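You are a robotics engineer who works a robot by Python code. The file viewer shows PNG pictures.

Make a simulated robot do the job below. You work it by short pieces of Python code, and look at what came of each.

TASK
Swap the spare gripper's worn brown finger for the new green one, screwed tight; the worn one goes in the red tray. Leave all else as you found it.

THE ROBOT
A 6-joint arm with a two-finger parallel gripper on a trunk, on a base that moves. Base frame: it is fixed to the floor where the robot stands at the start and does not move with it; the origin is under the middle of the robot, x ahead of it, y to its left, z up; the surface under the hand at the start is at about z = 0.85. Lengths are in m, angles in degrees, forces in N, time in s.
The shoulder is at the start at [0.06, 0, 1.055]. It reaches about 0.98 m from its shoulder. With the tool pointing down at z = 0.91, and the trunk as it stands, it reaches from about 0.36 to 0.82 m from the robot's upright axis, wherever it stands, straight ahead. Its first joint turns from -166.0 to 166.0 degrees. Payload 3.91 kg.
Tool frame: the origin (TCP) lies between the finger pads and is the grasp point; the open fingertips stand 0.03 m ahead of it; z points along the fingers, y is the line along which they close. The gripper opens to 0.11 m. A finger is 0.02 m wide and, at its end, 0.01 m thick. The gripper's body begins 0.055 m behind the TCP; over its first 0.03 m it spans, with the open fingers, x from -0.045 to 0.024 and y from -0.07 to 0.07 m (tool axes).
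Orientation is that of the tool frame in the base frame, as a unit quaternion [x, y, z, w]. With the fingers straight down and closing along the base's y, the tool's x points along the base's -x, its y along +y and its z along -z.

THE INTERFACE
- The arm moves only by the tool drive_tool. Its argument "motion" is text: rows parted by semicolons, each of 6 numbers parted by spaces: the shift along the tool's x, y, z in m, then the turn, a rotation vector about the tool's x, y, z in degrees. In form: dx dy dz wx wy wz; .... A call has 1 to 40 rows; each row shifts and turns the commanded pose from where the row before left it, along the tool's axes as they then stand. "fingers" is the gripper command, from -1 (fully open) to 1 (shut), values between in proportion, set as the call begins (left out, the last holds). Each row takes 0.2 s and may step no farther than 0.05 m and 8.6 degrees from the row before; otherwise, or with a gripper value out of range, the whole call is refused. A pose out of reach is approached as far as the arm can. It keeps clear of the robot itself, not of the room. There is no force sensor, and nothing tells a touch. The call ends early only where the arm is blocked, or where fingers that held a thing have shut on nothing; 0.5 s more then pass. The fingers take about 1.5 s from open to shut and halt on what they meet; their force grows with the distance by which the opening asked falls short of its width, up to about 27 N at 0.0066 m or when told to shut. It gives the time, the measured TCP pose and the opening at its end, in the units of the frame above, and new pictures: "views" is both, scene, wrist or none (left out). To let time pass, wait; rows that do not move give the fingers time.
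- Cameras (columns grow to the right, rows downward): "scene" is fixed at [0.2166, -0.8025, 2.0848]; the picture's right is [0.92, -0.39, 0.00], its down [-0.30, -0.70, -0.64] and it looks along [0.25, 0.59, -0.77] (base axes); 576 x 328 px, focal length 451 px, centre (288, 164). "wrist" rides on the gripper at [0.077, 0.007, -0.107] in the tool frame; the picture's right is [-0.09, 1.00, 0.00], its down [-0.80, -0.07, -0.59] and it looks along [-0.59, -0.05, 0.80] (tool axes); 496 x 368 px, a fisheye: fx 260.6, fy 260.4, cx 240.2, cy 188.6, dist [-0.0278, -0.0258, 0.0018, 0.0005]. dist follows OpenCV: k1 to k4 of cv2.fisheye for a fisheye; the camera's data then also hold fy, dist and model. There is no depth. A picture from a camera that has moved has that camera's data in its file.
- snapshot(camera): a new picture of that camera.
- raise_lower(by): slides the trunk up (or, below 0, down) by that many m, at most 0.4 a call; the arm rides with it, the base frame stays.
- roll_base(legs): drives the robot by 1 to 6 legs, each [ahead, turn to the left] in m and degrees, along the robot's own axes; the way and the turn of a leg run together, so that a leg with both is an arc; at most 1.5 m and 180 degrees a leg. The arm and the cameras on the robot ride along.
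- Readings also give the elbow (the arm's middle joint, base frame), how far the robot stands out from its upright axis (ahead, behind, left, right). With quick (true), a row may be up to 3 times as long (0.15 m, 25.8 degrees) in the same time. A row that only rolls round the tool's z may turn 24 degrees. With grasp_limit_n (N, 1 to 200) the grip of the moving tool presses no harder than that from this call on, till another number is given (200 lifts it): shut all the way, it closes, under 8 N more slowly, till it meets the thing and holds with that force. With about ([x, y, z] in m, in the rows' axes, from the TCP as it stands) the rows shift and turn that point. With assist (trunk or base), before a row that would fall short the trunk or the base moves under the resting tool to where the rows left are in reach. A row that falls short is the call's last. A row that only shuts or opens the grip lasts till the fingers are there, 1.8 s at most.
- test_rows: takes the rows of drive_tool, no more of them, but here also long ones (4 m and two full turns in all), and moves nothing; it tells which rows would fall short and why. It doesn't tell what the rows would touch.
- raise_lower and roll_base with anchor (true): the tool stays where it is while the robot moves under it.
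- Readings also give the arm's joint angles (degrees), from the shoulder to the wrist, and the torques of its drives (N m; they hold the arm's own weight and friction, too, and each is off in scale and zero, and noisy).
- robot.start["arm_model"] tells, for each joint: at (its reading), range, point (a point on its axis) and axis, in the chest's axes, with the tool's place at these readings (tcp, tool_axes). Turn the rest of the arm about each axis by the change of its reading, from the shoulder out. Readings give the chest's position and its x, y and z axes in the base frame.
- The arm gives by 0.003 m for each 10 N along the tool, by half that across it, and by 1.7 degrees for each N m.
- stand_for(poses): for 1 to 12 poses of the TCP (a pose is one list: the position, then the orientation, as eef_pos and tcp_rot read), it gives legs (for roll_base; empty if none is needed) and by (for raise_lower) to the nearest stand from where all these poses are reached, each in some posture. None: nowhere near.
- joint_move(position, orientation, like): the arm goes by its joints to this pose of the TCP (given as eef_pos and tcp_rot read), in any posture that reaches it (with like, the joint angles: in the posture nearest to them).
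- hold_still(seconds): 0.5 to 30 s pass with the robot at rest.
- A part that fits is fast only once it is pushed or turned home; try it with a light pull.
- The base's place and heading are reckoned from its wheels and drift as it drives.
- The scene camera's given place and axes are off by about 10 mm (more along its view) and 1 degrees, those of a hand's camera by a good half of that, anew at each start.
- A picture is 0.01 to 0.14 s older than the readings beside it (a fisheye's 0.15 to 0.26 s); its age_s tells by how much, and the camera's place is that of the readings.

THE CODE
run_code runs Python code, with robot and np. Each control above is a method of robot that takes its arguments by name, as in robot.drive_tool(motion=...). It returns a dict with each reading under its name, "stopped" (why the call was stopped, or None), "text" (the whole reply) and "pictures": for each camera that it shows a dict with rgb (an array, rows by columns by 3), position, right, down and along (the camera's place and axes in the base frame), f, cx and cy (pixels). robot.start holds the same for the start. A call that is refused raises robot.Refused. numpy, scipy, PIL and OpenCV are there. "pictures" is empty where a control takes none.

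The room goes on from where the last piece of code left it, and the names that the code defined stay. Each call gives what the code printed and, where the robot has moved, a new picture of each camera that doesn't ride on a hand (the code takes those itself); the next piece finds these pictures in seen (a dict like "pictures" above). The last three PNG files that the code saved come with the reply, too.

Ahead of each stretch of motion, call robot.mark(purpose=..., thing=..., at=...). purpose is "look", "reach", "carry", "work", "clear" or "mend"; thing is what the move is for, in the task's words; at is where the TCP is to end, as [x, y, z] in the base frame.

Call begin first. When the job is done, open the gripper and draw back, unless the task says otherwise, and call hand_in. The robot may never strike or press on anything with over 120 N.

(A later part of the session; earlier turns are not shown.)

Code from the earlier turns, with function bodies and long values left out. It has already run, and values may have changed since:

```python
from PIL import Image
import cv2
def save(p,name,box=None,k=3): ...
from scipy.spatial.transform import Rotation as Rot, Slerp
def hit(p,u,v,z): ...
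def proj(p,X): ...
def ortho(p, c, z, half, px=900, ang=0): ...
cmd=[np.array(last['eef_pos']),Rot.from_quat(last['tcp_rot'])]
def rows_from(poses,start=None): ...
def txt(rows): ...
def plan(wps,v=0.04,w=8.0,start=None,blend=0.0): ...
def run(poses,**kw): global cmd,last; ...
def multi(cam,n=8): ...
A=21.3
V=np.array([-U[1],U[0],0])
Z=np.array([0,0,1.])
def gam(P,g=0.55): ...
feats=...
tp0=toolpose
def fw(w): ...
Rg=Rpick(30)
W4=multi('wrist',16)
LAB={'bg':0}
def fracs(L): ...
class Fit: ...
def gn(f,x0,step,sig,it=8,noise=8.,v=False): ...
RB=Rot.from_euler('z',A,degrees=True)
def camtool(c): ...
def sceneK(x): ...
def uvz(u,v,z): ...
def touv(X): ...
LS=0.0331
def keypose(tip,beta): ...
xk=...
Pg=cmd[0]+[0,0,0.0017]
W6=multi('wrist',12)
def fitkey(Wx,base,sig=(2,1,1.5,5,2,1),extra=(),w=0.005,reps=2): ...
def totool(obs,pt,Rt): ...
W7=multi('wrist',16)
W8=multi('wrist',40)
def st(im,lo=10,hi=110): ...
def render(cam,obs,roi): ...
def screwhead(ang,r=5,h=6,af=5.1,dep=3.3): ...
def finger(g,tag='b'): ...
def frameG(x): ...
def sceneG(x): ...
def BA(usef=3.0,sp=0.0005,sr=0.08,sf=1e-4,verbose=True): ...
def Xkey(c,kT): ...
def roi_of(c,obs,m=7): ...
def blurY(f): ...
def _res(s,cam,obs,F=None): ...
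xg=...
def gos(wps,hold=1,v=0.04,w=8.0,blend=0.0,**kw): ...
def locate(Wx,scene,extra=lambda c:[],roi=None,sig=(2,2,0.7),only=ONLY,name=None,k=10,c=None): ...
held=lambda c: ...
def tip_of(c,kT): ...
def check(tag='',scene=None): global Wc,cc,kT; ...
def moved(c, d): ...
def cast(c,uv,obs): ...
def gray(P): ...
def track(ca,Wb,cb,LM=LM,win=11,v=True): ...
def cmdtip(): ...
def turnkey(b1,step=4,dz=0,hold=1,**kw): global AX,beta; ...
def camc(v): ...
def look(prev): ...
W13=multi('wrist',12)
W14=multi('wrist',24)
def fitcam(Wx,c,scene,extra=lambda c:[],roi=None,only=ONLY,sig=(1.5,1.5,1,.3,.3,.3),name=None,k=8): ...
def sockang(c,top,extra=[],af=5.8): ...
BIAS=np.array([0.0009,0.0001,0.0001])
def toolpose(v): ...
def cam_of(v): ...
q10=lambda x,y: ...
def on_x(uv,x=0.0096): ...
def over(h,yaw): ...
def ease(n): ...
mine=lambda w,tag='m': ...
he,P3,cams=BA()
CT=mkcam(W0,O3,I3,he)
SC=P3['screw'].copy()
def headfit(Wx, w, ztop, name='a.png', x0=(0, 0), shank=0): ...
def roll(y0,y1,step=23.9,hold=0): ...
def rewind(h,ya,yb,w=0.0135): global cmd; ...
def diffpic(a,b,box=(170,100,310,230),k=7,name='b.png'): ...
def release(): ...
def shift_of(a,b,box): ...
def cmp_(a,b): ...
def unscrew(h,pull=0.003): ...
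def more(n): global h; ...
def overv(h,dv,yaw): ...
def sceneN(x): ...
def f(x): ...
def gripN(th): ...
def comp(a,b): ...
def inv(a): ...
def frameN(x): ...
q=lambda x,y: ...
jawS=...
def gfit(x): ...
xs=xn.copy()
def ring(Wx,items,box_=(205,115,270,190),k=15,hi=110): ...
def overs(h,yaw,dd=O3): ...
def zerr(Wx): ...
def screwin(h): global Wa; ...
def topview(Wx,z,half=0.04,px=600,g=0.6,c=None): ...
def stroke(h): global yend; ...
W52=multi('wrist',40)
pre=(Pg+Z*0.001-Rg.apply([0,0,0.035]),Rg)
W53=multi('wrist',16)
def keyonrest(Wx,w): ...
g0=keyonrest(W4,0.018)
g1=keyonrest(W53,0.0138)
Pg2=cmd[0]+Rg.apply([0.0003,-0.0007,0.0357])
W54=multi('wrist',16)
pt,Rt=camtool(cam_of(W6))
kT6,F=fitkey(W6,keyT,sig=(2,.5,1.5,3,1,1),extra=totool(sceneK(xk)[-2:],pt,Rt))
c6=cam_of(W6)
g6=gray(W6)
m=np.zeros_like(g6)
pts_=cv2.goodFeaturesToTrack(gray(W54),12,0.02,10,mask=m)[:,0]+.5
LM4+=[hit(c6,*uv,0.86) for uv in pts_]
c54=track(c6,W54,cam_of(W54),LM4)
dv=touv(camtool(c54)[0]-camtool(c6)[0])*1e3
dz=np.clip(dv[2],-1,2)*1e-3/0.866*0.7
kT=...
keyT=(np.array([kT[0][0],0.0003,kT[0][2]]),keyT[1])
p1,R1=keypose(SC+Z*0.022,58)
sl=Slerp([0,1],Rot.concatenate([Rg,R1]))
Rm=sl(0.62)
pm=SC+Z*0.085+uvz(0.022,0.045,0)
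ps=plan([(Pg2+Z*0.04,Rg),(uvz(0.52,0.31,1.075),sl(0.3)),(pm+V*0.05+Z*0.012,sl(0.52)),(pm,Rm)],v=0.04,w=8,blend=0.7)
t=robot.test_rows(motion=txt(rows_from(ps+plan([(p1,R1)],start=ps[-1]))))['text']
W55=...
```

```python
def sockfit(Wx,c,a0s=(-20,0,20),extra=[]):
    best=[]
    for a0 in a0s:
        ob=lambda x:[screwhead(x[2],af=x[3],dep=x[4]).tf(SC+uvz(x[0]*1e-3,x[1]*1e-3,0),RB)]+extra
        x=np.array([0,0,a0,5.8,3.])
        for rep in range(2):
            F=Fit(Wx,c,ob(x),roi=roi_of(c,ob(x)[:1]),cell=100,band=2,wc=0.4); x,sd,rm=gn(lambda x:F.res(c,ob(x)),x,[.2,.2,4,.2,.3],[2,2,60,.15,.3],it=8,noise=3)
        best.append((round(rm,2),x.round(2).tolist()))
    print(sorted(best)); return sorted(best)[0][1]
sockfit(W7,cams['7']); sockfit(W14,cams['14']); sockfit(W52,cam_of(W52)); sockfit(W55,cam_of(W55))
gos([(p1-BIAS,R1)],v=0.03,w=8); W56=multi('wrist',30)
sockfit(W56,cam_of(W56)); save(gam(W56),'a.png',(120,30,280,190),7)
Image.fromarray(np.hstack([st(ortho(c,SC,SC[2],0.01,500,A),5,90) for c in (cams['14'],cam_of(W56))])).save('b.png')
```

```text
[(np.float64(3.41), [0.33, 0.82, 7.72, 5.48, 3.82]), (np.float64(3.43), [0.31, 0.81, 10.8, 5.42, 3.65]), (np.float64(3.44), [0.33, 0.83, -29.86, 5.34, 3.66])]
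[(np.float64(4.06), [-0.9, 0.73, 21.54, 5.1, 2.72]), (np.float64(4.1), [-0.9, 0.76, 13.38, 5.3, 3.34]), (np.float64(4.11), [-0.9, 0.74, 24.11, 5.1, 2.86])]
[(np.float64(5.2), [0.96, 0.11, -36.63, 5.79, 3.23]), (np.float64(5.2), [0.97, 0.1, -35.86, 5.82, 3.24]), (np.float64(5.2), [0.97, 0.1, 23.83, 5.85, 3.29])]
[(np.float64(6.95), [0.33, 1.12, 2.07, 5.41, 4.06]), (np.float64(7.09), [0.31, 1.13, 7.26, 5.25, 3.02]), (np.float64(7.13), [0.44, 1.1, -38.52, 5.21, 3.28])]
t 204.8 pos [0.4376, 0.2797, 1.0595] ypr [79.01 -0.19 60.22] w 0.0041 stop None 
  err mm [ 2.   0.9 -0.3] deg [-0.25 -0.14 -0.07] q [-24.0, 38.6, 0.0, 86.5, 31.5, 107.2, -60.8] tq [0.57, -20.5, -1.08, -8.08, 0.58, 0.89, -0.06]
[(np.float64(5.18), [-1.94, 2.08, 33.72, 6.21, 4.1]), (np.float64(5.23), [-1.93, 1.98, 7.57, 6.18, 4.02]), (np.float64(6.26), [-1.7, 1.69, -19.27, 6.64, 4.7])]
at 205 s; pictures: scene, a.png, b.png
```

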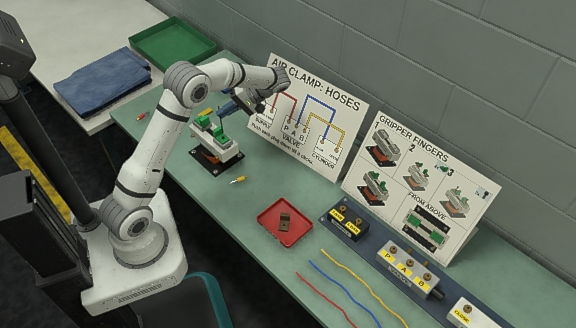

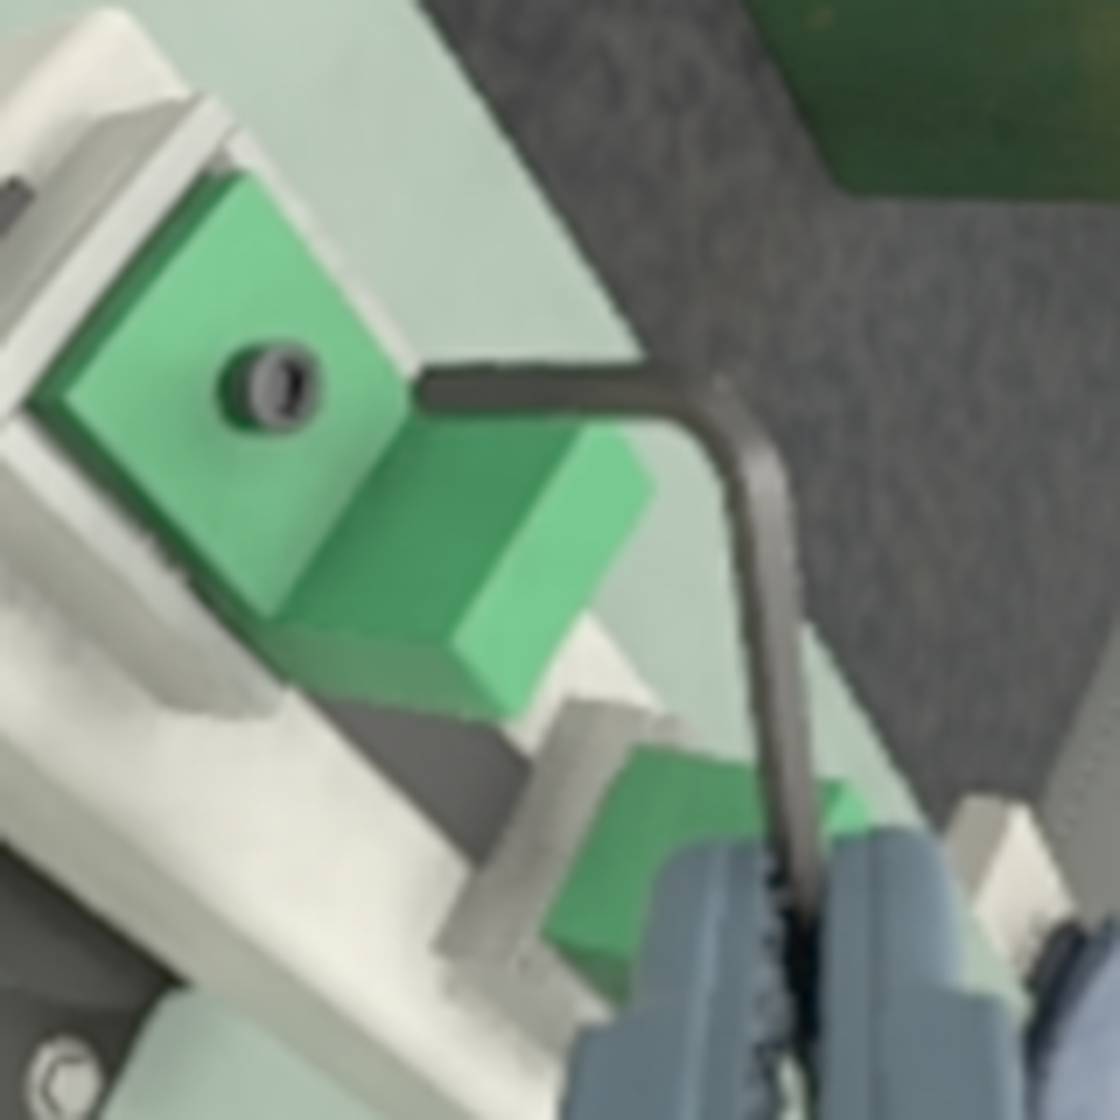

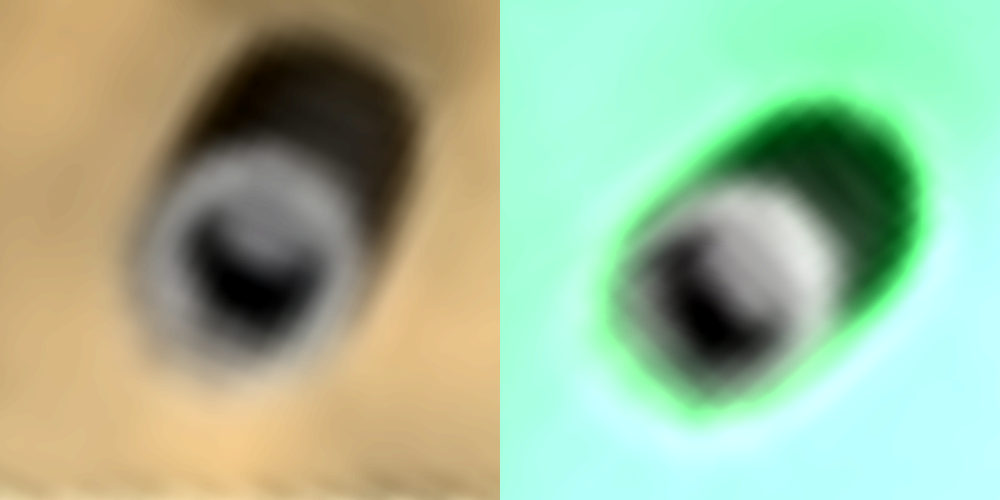

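```python
p,R=keypose(SC+Z*0.006,58); gos([(p-BIAS,R)],v=0.008,hold=2); W57=multi('wrist',24)
save(W57,'a.png',None,3); save(gam(W57),'b.png',(115,30,235,150),10); save(W56,'c.png',None,2)
c=cam_of(W57)
for n in('cardc','c6bar','c2bar','screw','fo1','fo2','red','blue'): print(n,proj(c,P3[n])*3)
```

```text
t 205.6 pos [0.4364, 0.278, 1.0446] ypr [79.02 -0.46 60.53] w 0.0041 stop None 
  err mm [ 0.8 -0.8  0.8] deg [ 0.06  0.12 -0.05] q [-23.8, 39.9, 0.0, 87.3, 31.3, 105.7, -62.1] tq [-0.24, -20.19, -0.91, -8.64, 0.64, 0.82, 0.02]
cardc [228.7578 793.8463]
c6bar [ 137.2995 1061.7891]
c2bar [ 236.4007 1058.1306]
screw [525.853  260.1827]
fo1 [502.6137 157.5415]
fo2 [425.1898 265.4249]
red [743.1904 544.9243]
blue [670.1678 548.8029]
at 206 s; pictures: scene, a.png, b.png, c.png
```

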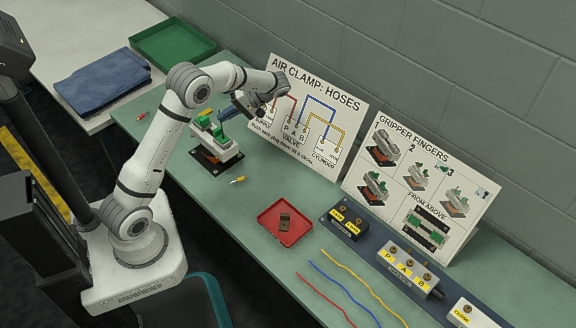

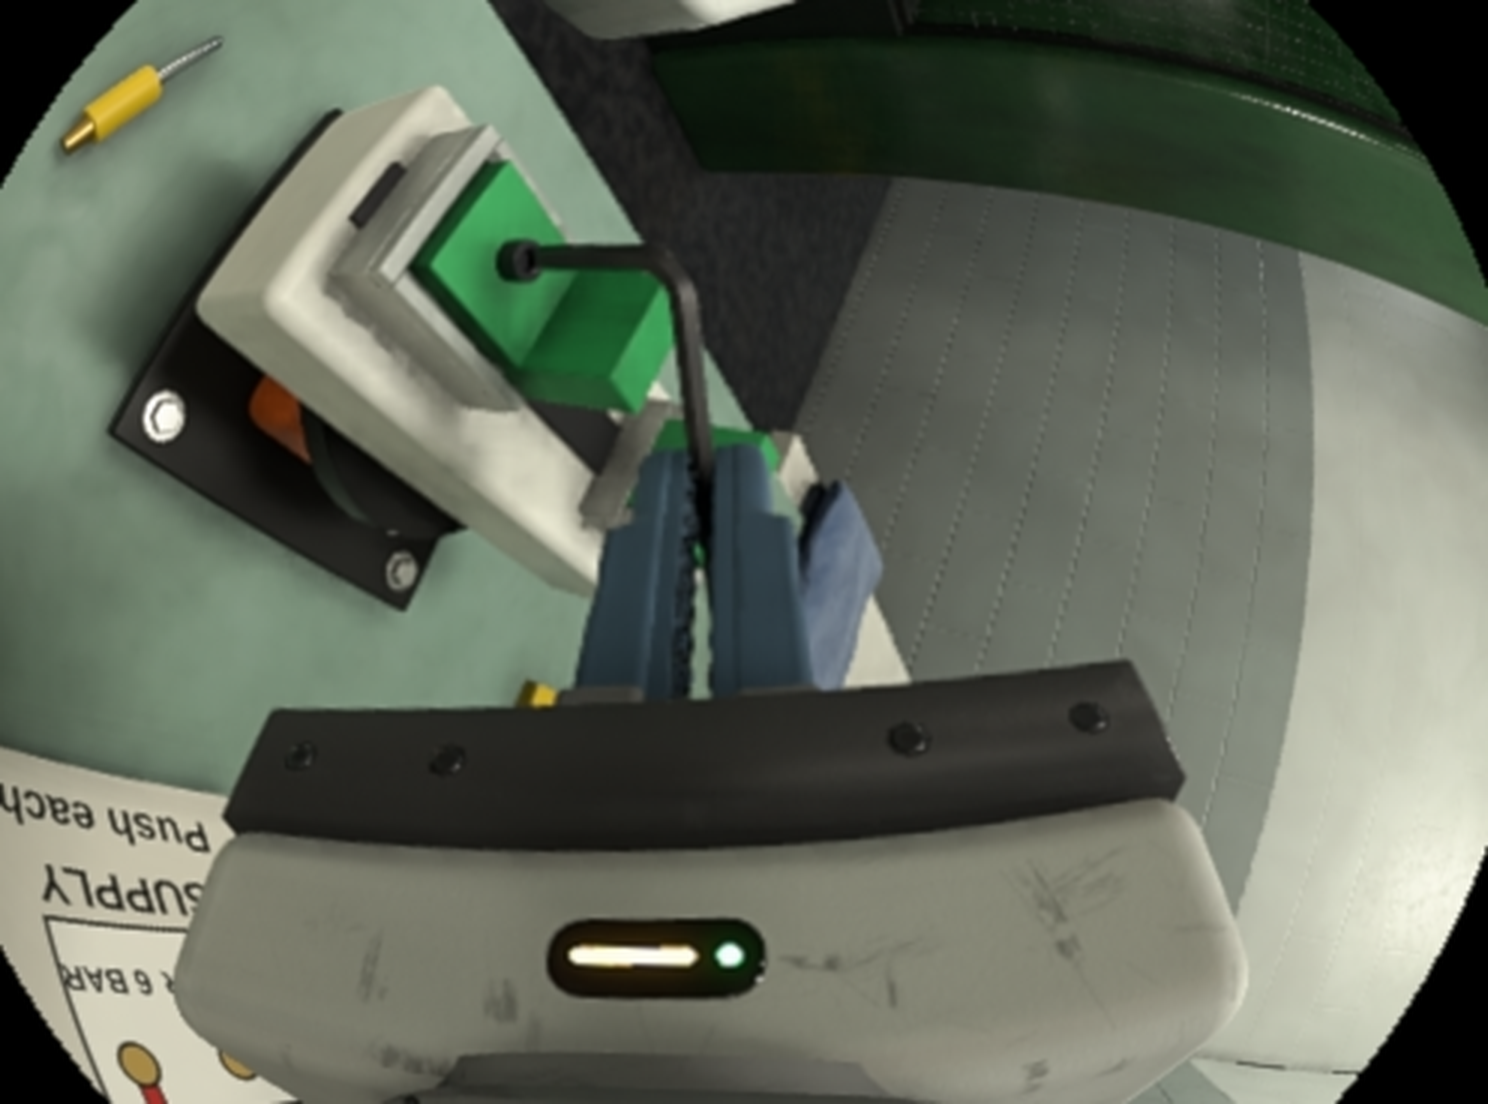

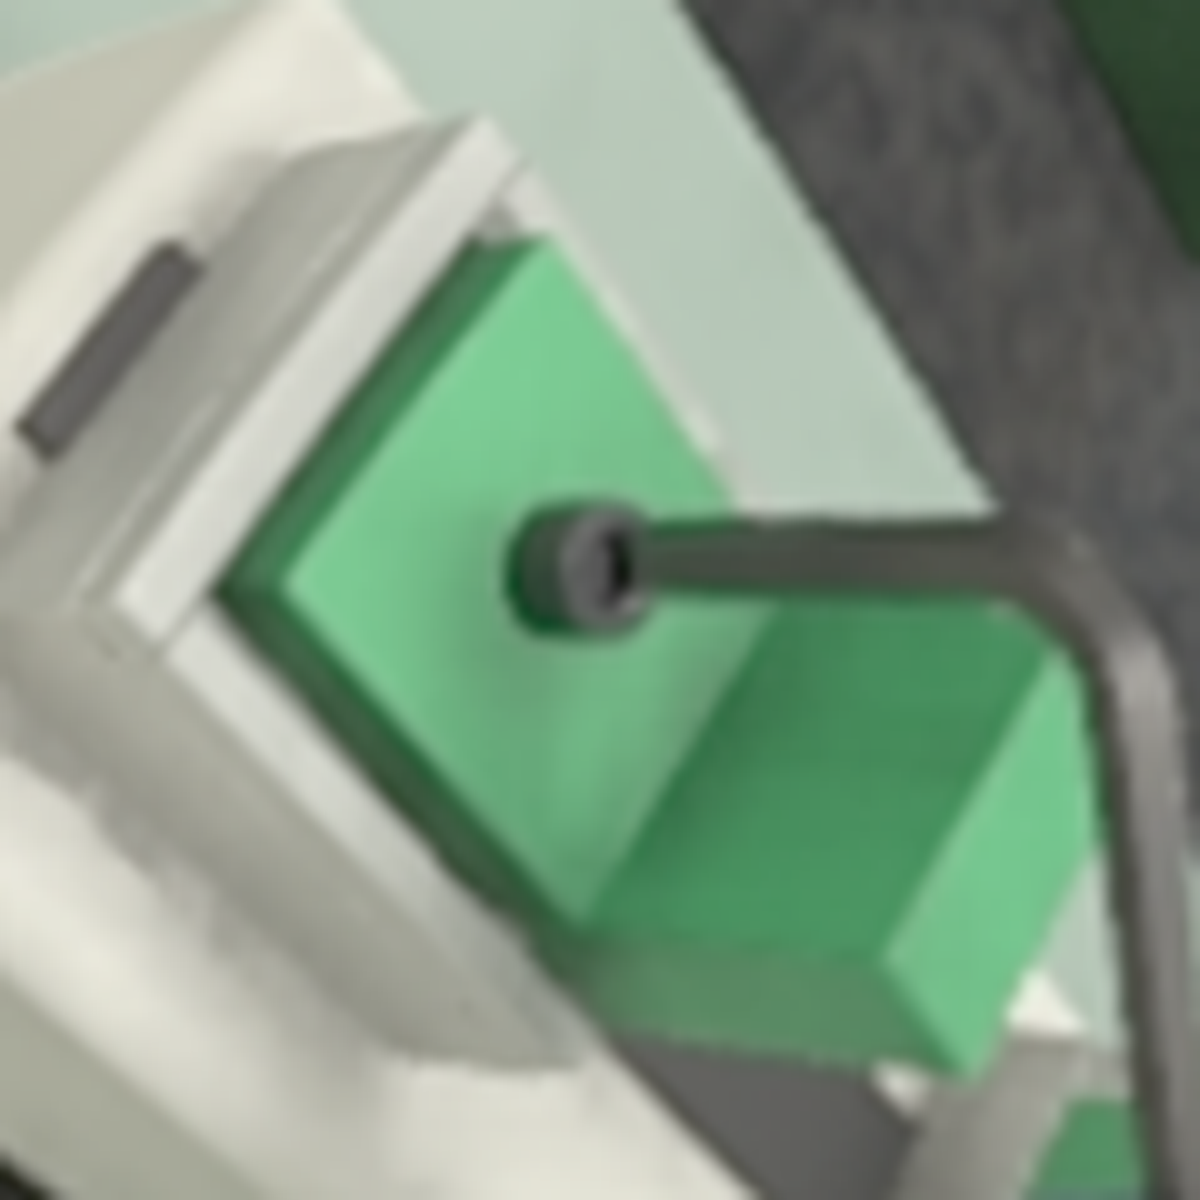

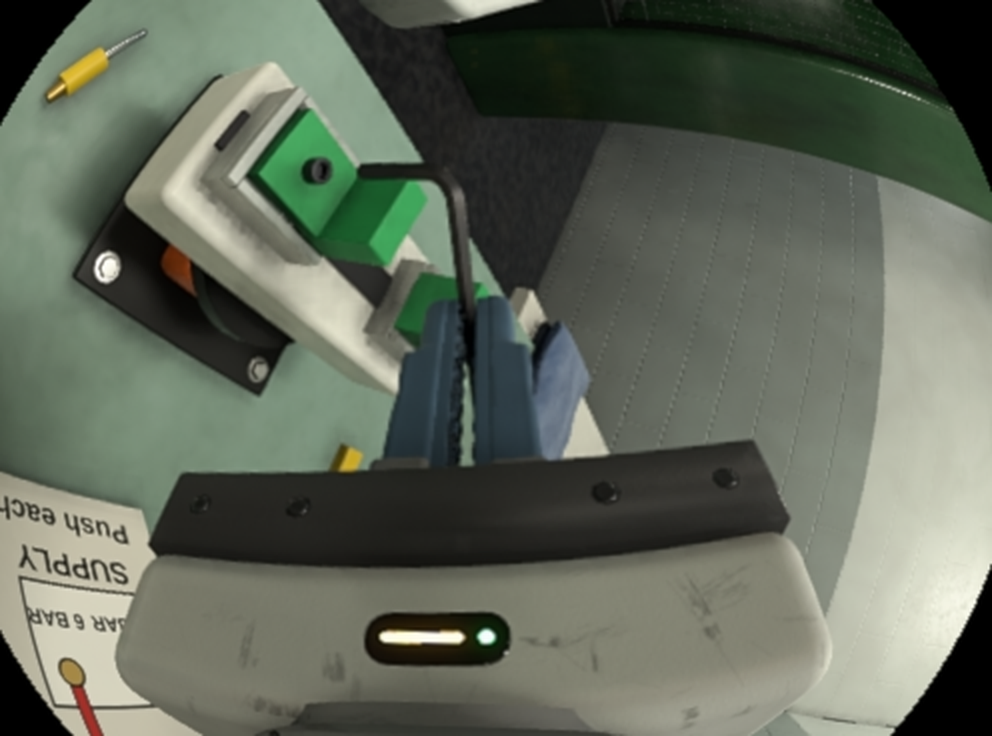

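```python
xs[:4]=xg[:4]+[0.3,0.7,0,-1.5]
def sceneG2(): return [screwhead(0,af=5.6,dep=3).tf(SC,RB)]+sceneN(xs)+jawS()
c=cam_of(W57); kT,F=fitkey(W56,keyT,sig=(1,.3,.1,1,.3,.5),extra=totool(sceneG2(),*camtool(cam_of(W56))))
S_=hit(c,175.5,86.9,SC[2]); e=tip_of(c,kT)-S_; e0=tip_of(c,keyT)-S_; print(touv(e)*1e3,touv(e0)*1e3,proj(c,tip_of(c,keyT)))
e=(e+e0)/2
if np.linalg.norm(e[:2])<0.0015:
    robot.mark(purpose='work',thing='screw of the new green finger',at=keypose(SC-Z*0.003,0)[0].tolist())
    AX=cmdtip()-e*[1,1,0]; z0=e[2]
    run([keypose(AX-Z*z,b) for z,b in((0.002,57),(0.004,56),(z0-0.0005,55.5),(z0+0.001,55),(z0+0.0025,54.5),(z0+0.0037,54),(z0+0.0037,54))]); beta=54; AX=AX-Z*(z0+0.0037)
    W58=multi('wrist',16); save(gam(W58),'a.png',(115,30,235,150),9); diffpic(W13,W58,(150,60,270,200),8)
    LM5=[hit(c,164/3,416/3,0.858),hit(c,402/3,571/3,0.858),P3['yel']]+[cast(c,uv,sceneG2())[0] for uv in [(143.5,89),(170,54),(173,122),(203.5,126),(211.5,137),(127,90.5),(163,42),(119,74),(134,55.5),(137,89)]]
    c58=track(c,W58,cam_of(W58),LM5); print('tip',touv(tip_of(c58,keyT)-S_)*1e3)
```

```text
key fit [ 0.1922 -0.0234 -0.0494 -0.5086 -0.0836 -0.212 ] [0.0367 0.0266 0.079  0.1277 0.1401 0.0743] 5.927734251521221
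[-0.144  -0.6171  5.9663] [ 0.0913 -0.6924  5.9617] [181.6997  86.2214]
t 207.3 pos [0.4403, 0.2779, 1.0365] ypr [74.81 -0.04 60.78] w 0.0042 stop None 
  err mm [1.7 0.7 2.4] deg [-0.26  0.47 -0.27] q [-22.7, 39.9, 0.0, 88.6, 33.4, 103.6, -60.4] tq [1.99, -17.01, -0.87, -7.04, -0.48, -0.3, -0.3]
track [-0.2   0.06  0.37 -0.25 -0.2  -0.12] [ 0.2  0.1  0.1  0.3  0.9  0.8  0.3 11.4  0.4  0.5  0.2  0.3  0.2]
tip [ 0.3081  0.8814 -0.3419]
at 207 s; pictures: scene, a.png, b.png
```

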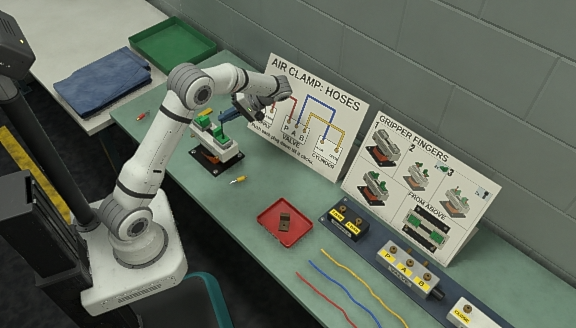

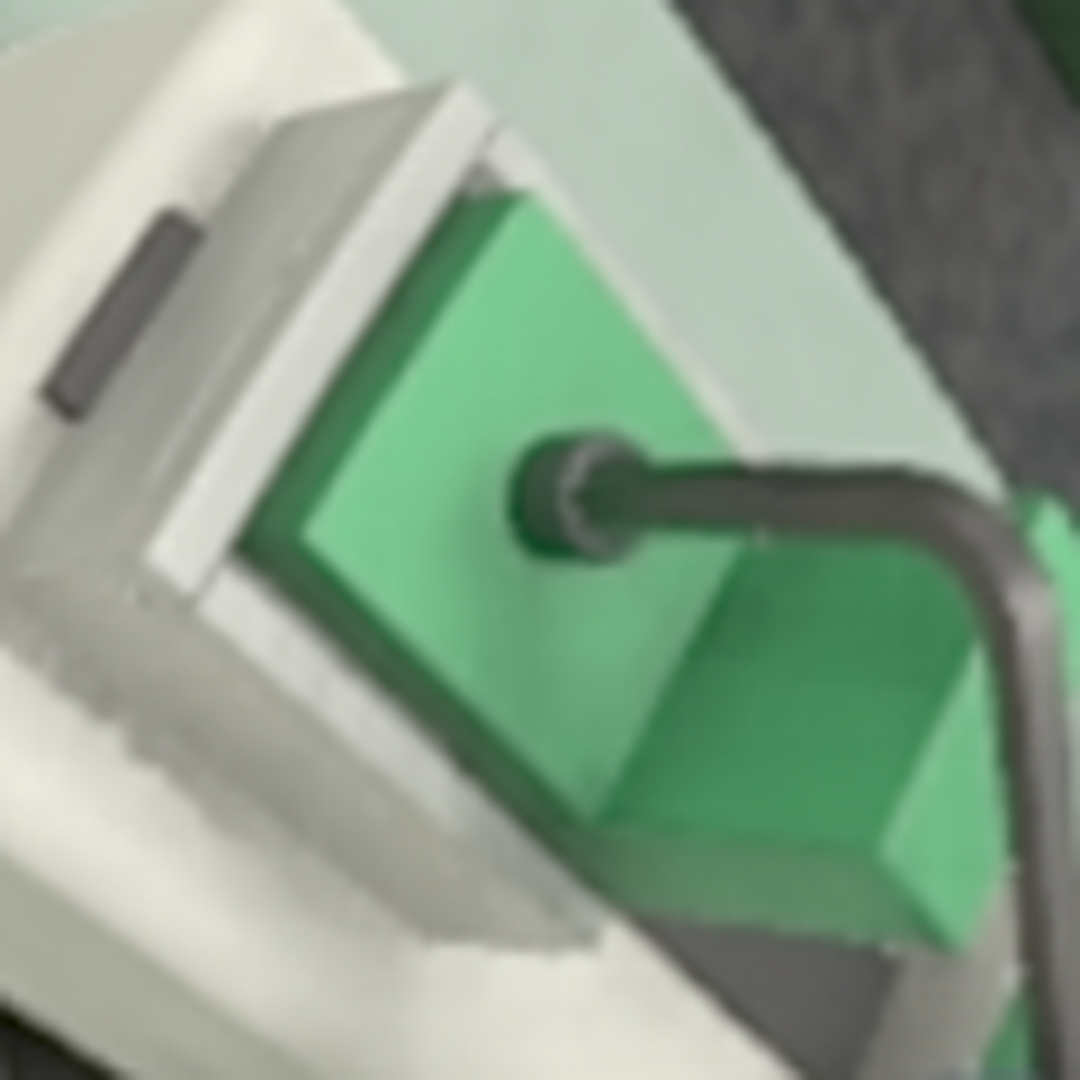

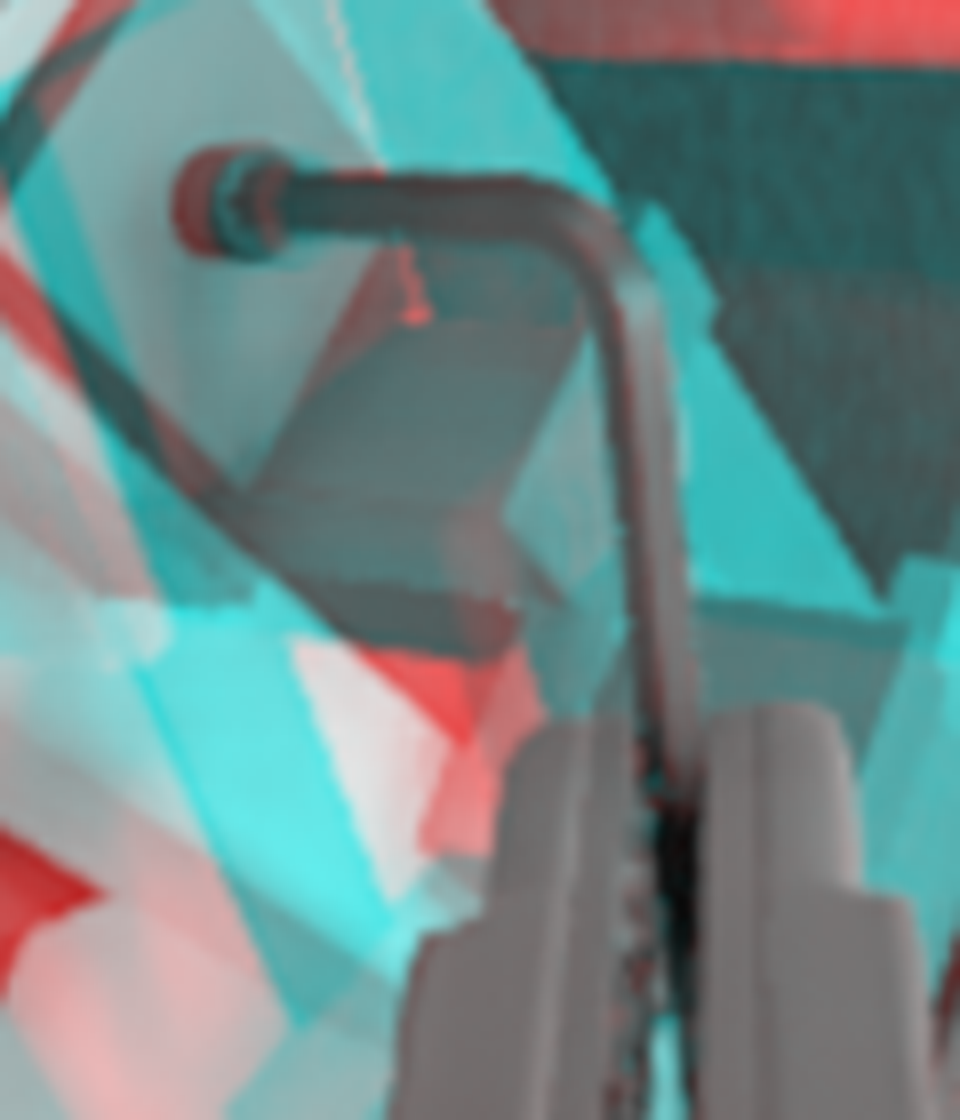

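```python
AX=AX+uvz(-0.0002,-0.0007,0.0005)
def seat(prev):
    Wx=multi('wrist',12); c=track(prev,Wx,cam_of(Wx),LM5); print('tip',touv(tip_of(c,keyT)-S_)*1e3,'head shift',shift_of(W58,Wx,(169,75,182,95)))
    save(gam(Wx),'a.png',(115,30,265,170),7); diffpic(W58,Wx,(150,60,270,200),7); return c
turnkey(42,step=2); c59=seat(c58)
```

```text
t 208.8 pos [0.4475, 0.2692, 1.0359] ypr [63.07  0.13 60.67] w 0.0042 stop None 
  err mm [0.5 0.8 1.3] deg [-0.36  0.48 -0.  ] q [-19.0, 37.6, 0.0, 93.2, 39.2, 98.1, -56.6] tq [1.34, -17.93, -0.76, -7.65, 0.26, -0.23, -0.21]
track [ 0.63 -0.31  1.9  -0.34  0.52  0.4 ] [ 0.1  0.1 34.3  0.4  1.9  1.4  0.  27.6  0.6  0.9  0.2  0.6  0.1]
tip [ 0.3761 -0.4774 -0.5073] head shift (1.4, 1.4, 0.98)
at 209 s; pictures: scene, a.png, b.png
```

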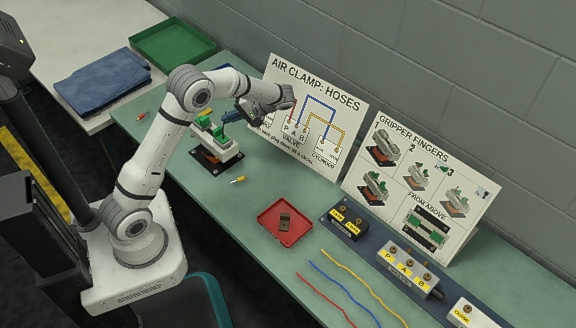

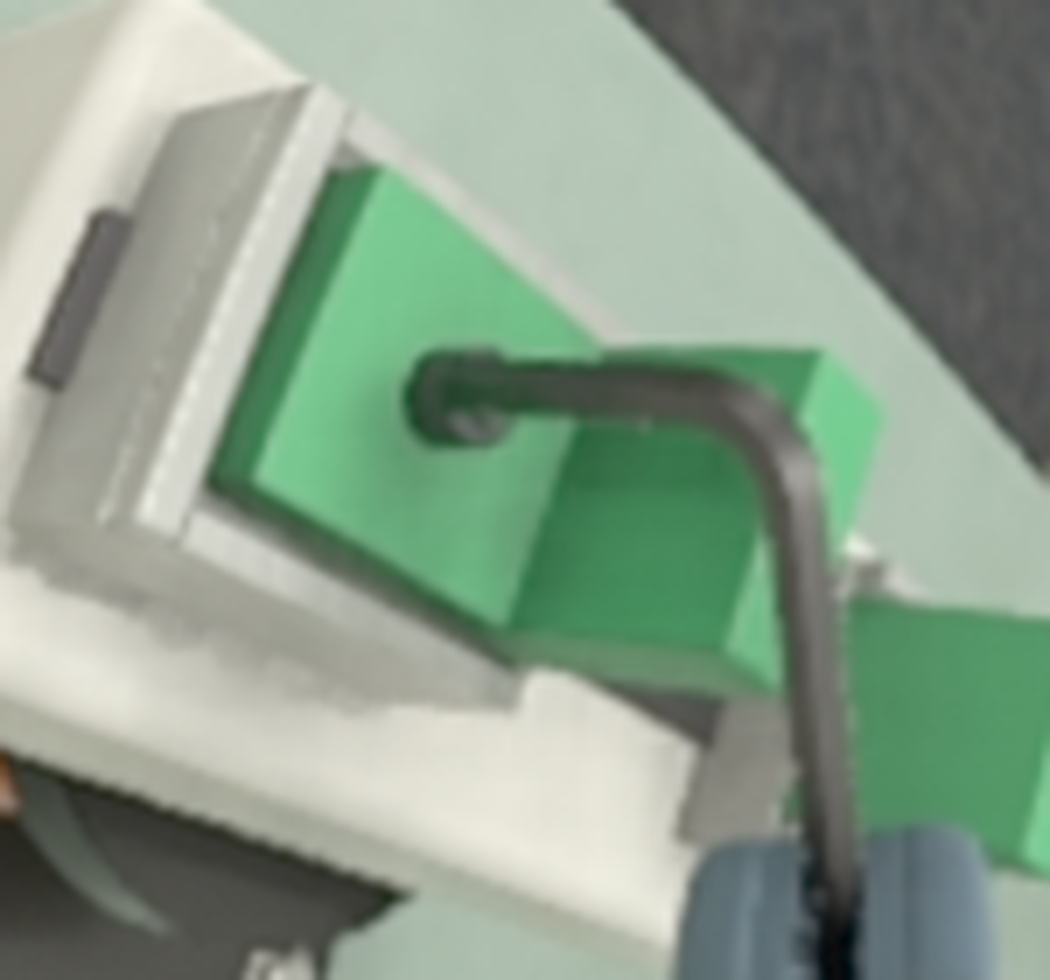

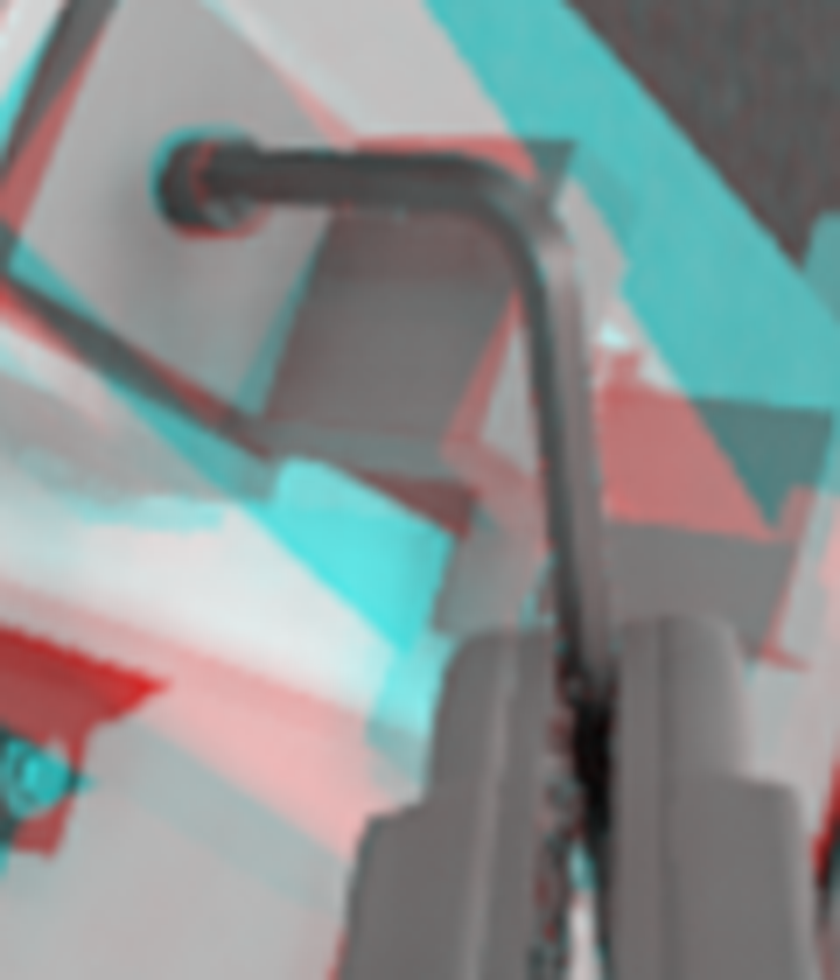

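```python
robot.mark(purpose='mend',thing='hex key',at=keypose(AX+Z*0.011,42)[0].tolist())
run([keypose(AX+Z*z,42) for z in(0.004,0.009,0.011,0.011,0.011)]); W60=multi('wrist',40)
def sockscan(Wx,c,xy0,af=5.5,dep=3.2):
    Y=Wx['rgb']@np.array([.299,.587,.114]); c0=SC+uvz(xy0[0]*1e-3,xy0[1]*1e-3,0)
    roi=roi_of(c,[screwhead(0).tf(c0,RB)],3); x0,y0,x1,y1=roi; I=Y[y0:y1,x0:x1]
    m=np.array([[np.linalg.norm(hit(c,x+.5,y+.5,SC[2])-c0)<0.0039 for x in range(x0,x1)] for y in range(y0,y1)])
    def r(xy,a):
        L=render(c,[screwhead(a,r=9,af=af,dep=dep).tf(SC+uvz(xy[0]*1e-3,xy[1]*1e-3,0),RB)],roi); F=fracs(L); z=np.zeros(I.shape,np.float32)
        walls=[blurY(F.get(LAB['sh%d'%i],z))[m] for i in range(6)]; yy,xx=np.nonzero(m)
        B=np.stack([np.ones(m.sum()),xx-xx.mean(),yy-yy.mean(),sum(walls),blurY(F.get(LAB['shb'],z))[m]]+walls,-1)
        k=np.linalg.solve(B.T@B+np.diag([0,20,20,0,.3]+[1.5]*6),B.T@I[m]); return I[m]-B@k
    out=[]; angs=np.arange(-30,30,5)
    for a in angs:
        x,sd,rm=gn(lambda x:r(x,a),xy0,0.15,0.5,it=5,noise=3); out.append(rm)
    out=np.array(out); ph=np.degrees(np.angle(np.sum(-out**2*np.exp(1j*np.radians(angs*6)))))/6
    print(out.round(2),'best',angs[out.argmin()],'phase',ph.round(1))
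def xyof(c,uv): return (touv(hit(c,*uv,SC[2])-SC)*1e3)[:2]
sockscan(W7,cams['7'],xyof(cams['7'],feats['screw']['7'])); sockscan(W8,cams['8'],xyof(cams['8'],feats['screw']['8'])); sockscan(W14,cams['14'],xyof(cams['14'],feats['screw']['14']))
sockscan(W55,cam_of(W55),[0.3,0.2]); sockscan(W56,cam_of(W56),[-1.5,1.0]); sockscan(W57,cam_of(W57),xyof(cam_of(W57),(175.5,86.9)))
save(gam(W60),'a.png',(145,62,205,112),18)
def yimg(c): 
    c=dict(c); c['rgb']=np.repeat((c['rgb']@np.array([.299,.587,.114]))[...,None],3,-1); return c
Image.fromarray(np.hstack([st(ortho(yimg(cam_of(w_)),SC,SC[2],0.007,450,A),5,95) for w_ in (W52,W55,W56,W60)])).save('b.png')
```

```text
t 209.9 pos [0.4482, 0.2701, 1.0464] ypr [62.96 -0.44 60.43] w 0.0041 stop None 
  err mm [1.2 1.7 0.8] deg [ 0.04  0.02 -0.11] q [-18.9, 36.6, 0.0, 93.0, 39.3, 98.5, -56.3] tq [0.39, -18.33, -1.18, -8.88, 0.7, 0.92, -0.01]
[4.95 5.08 5.34 5.24 5.46 5.86 5.85 5.87 5.35 5.06 5.09 5.08] best -30 phase 28.2
[3.58 3.61 3.39 3.31 3.3  3.25 3.18 3.31 3.36 3.4  3.66 3.5 ] best 0 phase -3.1
[3.66 3.8  3.94 4.   3.96 4.02 3.94 3.73 3.53 3.36 3.34 3.51] best 20 phase 18.8
[5.26 5.62 5.83 5.68 6.   6.   5.7  5.41 5.12 4.95 4.95 5.05] best 20 phase 19.0
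[4.66 4.64 4.7  4.7  4.68 4.77 4.84 4.81 4.77 4.82 4.72 4.58] best 25 phase -26.5
[4.67 4.4  4.21 4.23 4.25 4.63 5.05 5.25 5.16 5.42 5.49 5.19] best -20 phase -16.2
at 210 s; pictures: scene, a.png, b.png
```

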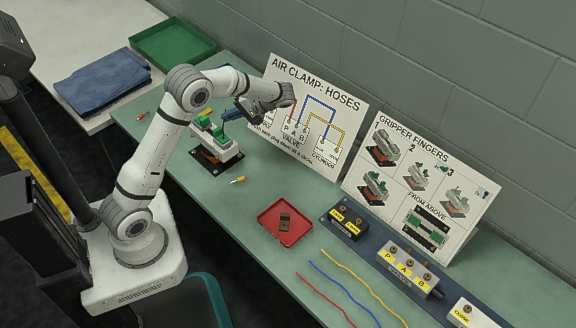

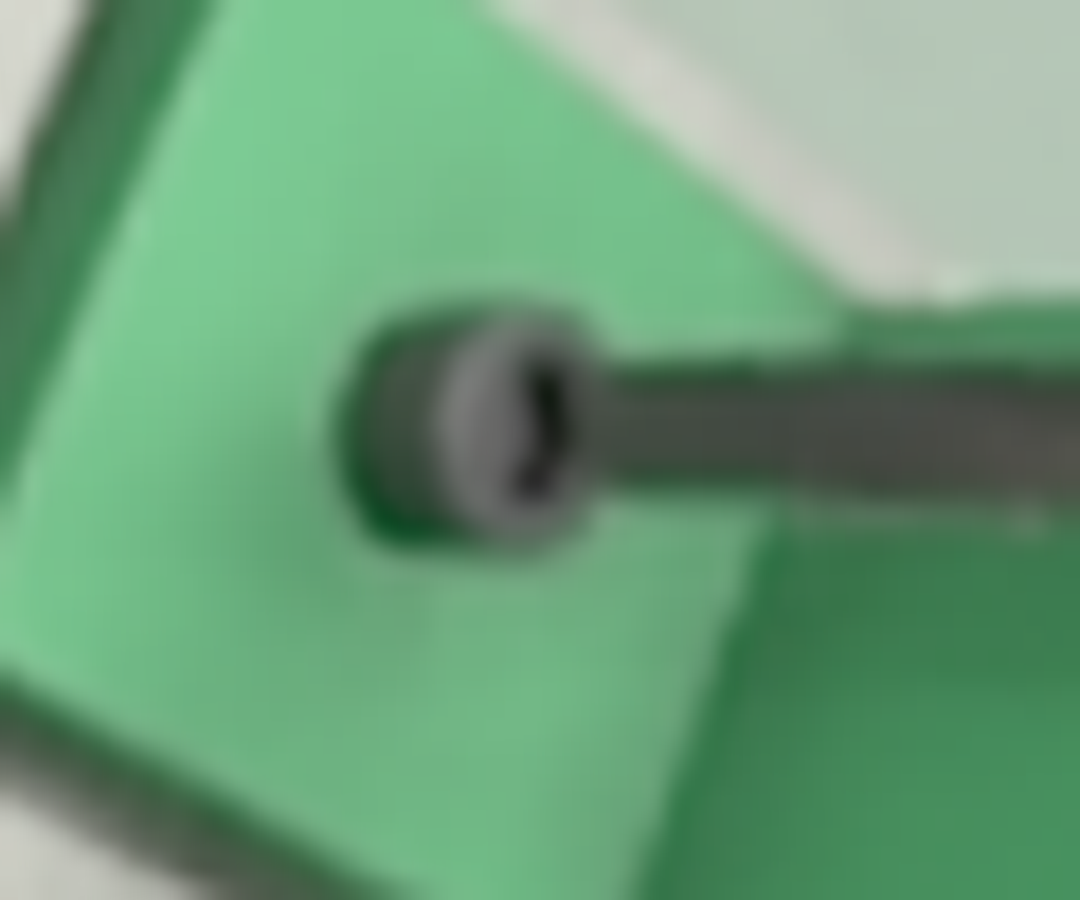

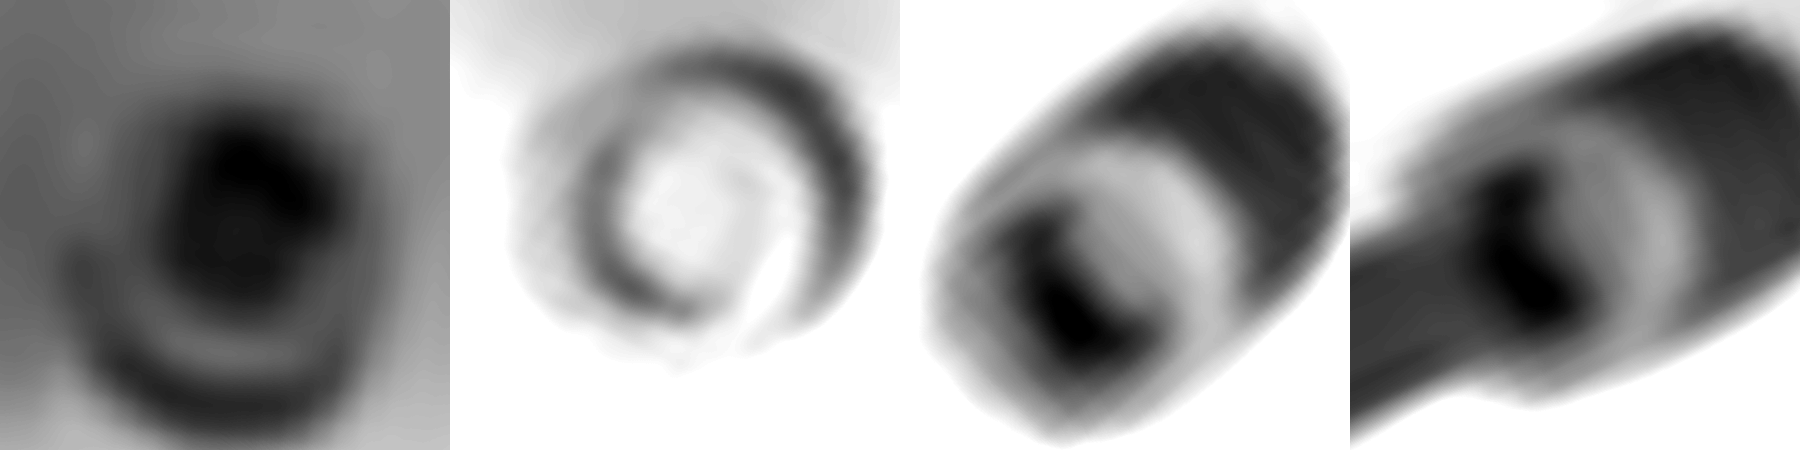

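```python
c60=track(c59,W60,cam_of(W60),LM5); es=[]
for c in(c60,cam_of(W60)):
    e=tip_of(c,keyT)-hit(c,173.6,85.8,SC[2]); es.append(e); print(touv(e)*1e3)
e=np.mean(es,0); print(shift_of(W57,W60,(195,75,235,110)))
robot.mark(purpose='work',thing='screw of the new green finger',at=keypose(SC-Z*0.003,0)[0].tolist())
AX=cmdtip()-e*[1,1,0]; z0=e[2]
run([keypose(AX-Z*z,42) for z in(0.002,0.0045,z0-0.002,z0-0.0015,z0-0.0015)]); AX=AX-Z*(z0-0.0015); beta=42
W61=multi('wrist',24); c61=track(c60,W61,cam_of(W61),LM5); S2=hit(c60,173.6,85.8,SC[2]); print('tip',touv(tip_of(c61,keyT)-S2)*1e3)
save(gam(W61),'a.png',(145,62,205,112),18)
```

```text
track [ 0.85 -0.15  0.3  -0.21  0.29 -0.03] [0.2 0.  1.  0.1 0.2 0.2 0.4 8.9 0.2 0.6 0.2 0.2 0.1]
[ 0.9183 -0.9659  8.3888]
[ 0.7362 -0.7035  8.0924]
(-2.1, -2.2, 0.35)
t 211.0 pos [0.4483, 0.2699, 1.0388] ypr [63.02 -0.23 60.27] w 0.0041 stop None 
  err mm [ 2.3  1.1 -0.1] deg [-0.23 -0.03 -0.06] q [-19.0, 37.0, 0.0, 93.5, 39.3, 97.8, -56.8] tq [0.67, -19.23, -0.73, -8.25, 0.62, 0.82, -0.02]
track [ 1.09 -1.16  1.34 -0.21  0.39 -0.03] [0.2 0.1 3.3 0.1 0.3 0.2 0.2 2.9 0.  0.2 0.2 0.1 0.1]
tip [-0.0723 -0.8304  2.1703]
at 211 s; pictures: scene, a.png
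```

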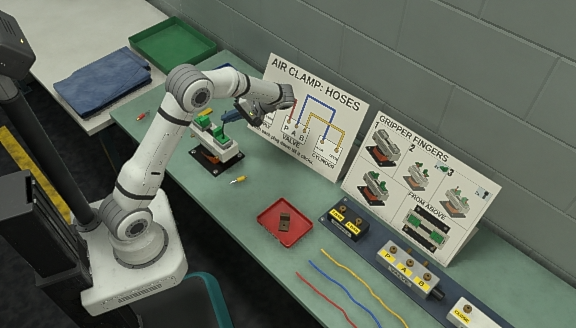

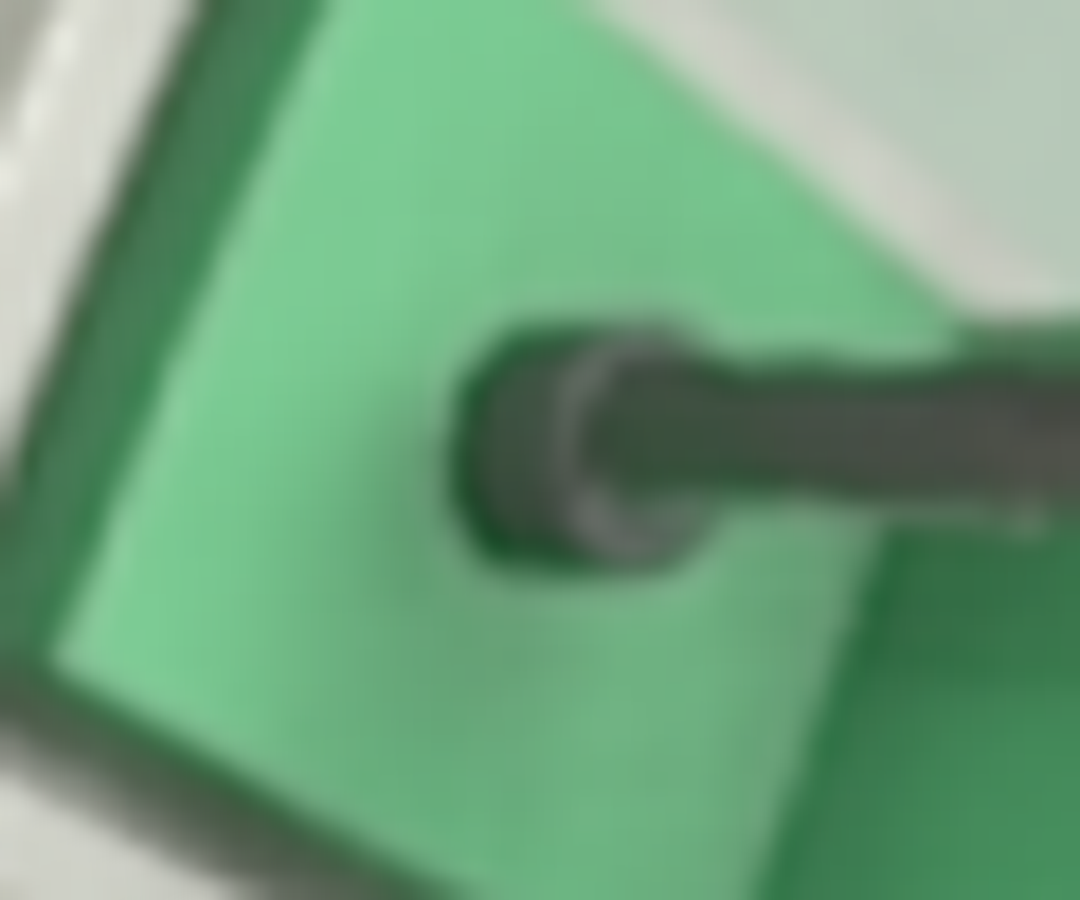

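```python
print(beta, touv(AX), touv(cmdtip()), keyT)
```

```text
42 [0.4603 0.0704 0.9934] [0.4603 0.0704 0.9934] (array([0.0515, 0.0003, 0.0249]), Rotation.from_matrix(array([[ 0.0073, -1.    , -0.0039],
                            [-0.8695, -0.0044, -0.494 ],
                            [ 0.4939,  0.007 , -0.8695]])))
at 211 s; pictures: none, as the robot has not moved
```

```python
robot.mark(purpose='work',thing='screw of the new green finger',at=list(keypose(AX-Z*0.005,beta)[0]))
AX=AX+uvz(0.0003,0.0006,0)
ps=[keypose(AX-Z*d,beta) for d in (0.0005,0.002,0.0035,0.0047)]
AX=AX-Z*0.0047
run(ps+[ps[-1]]*2)
c62=seat(c61)
```

```text
t 212.3 pos [0.4478, 0.2696, 1.036] ypr [62.94 -0.09 60.65] w 0.0042 stop None 
  err mm [1.8 0.1 1.8] deg [-0.17  0.37 -0.13] q [-19.1, 37.4, 0.0, 93.4, 39.3, 97.8, -56.5] tq [0.76, -16.56, -0.84, -7.36, -0.1, -0.03, -0.18]
track [ 0.44 -0.11  2.25 -0.36  0.59 -0.17] [ 0.1  0.1 70.3  0.1  0.3  0.1  0.6  2.   0.1  0.2  0.1  0.2  0.1]
tip [ 0.1796  0.7807 -0.1234] head shift (-0.2, 1.0, 0.98)
at 212 s; pictures: scene, a.png, b.png
```

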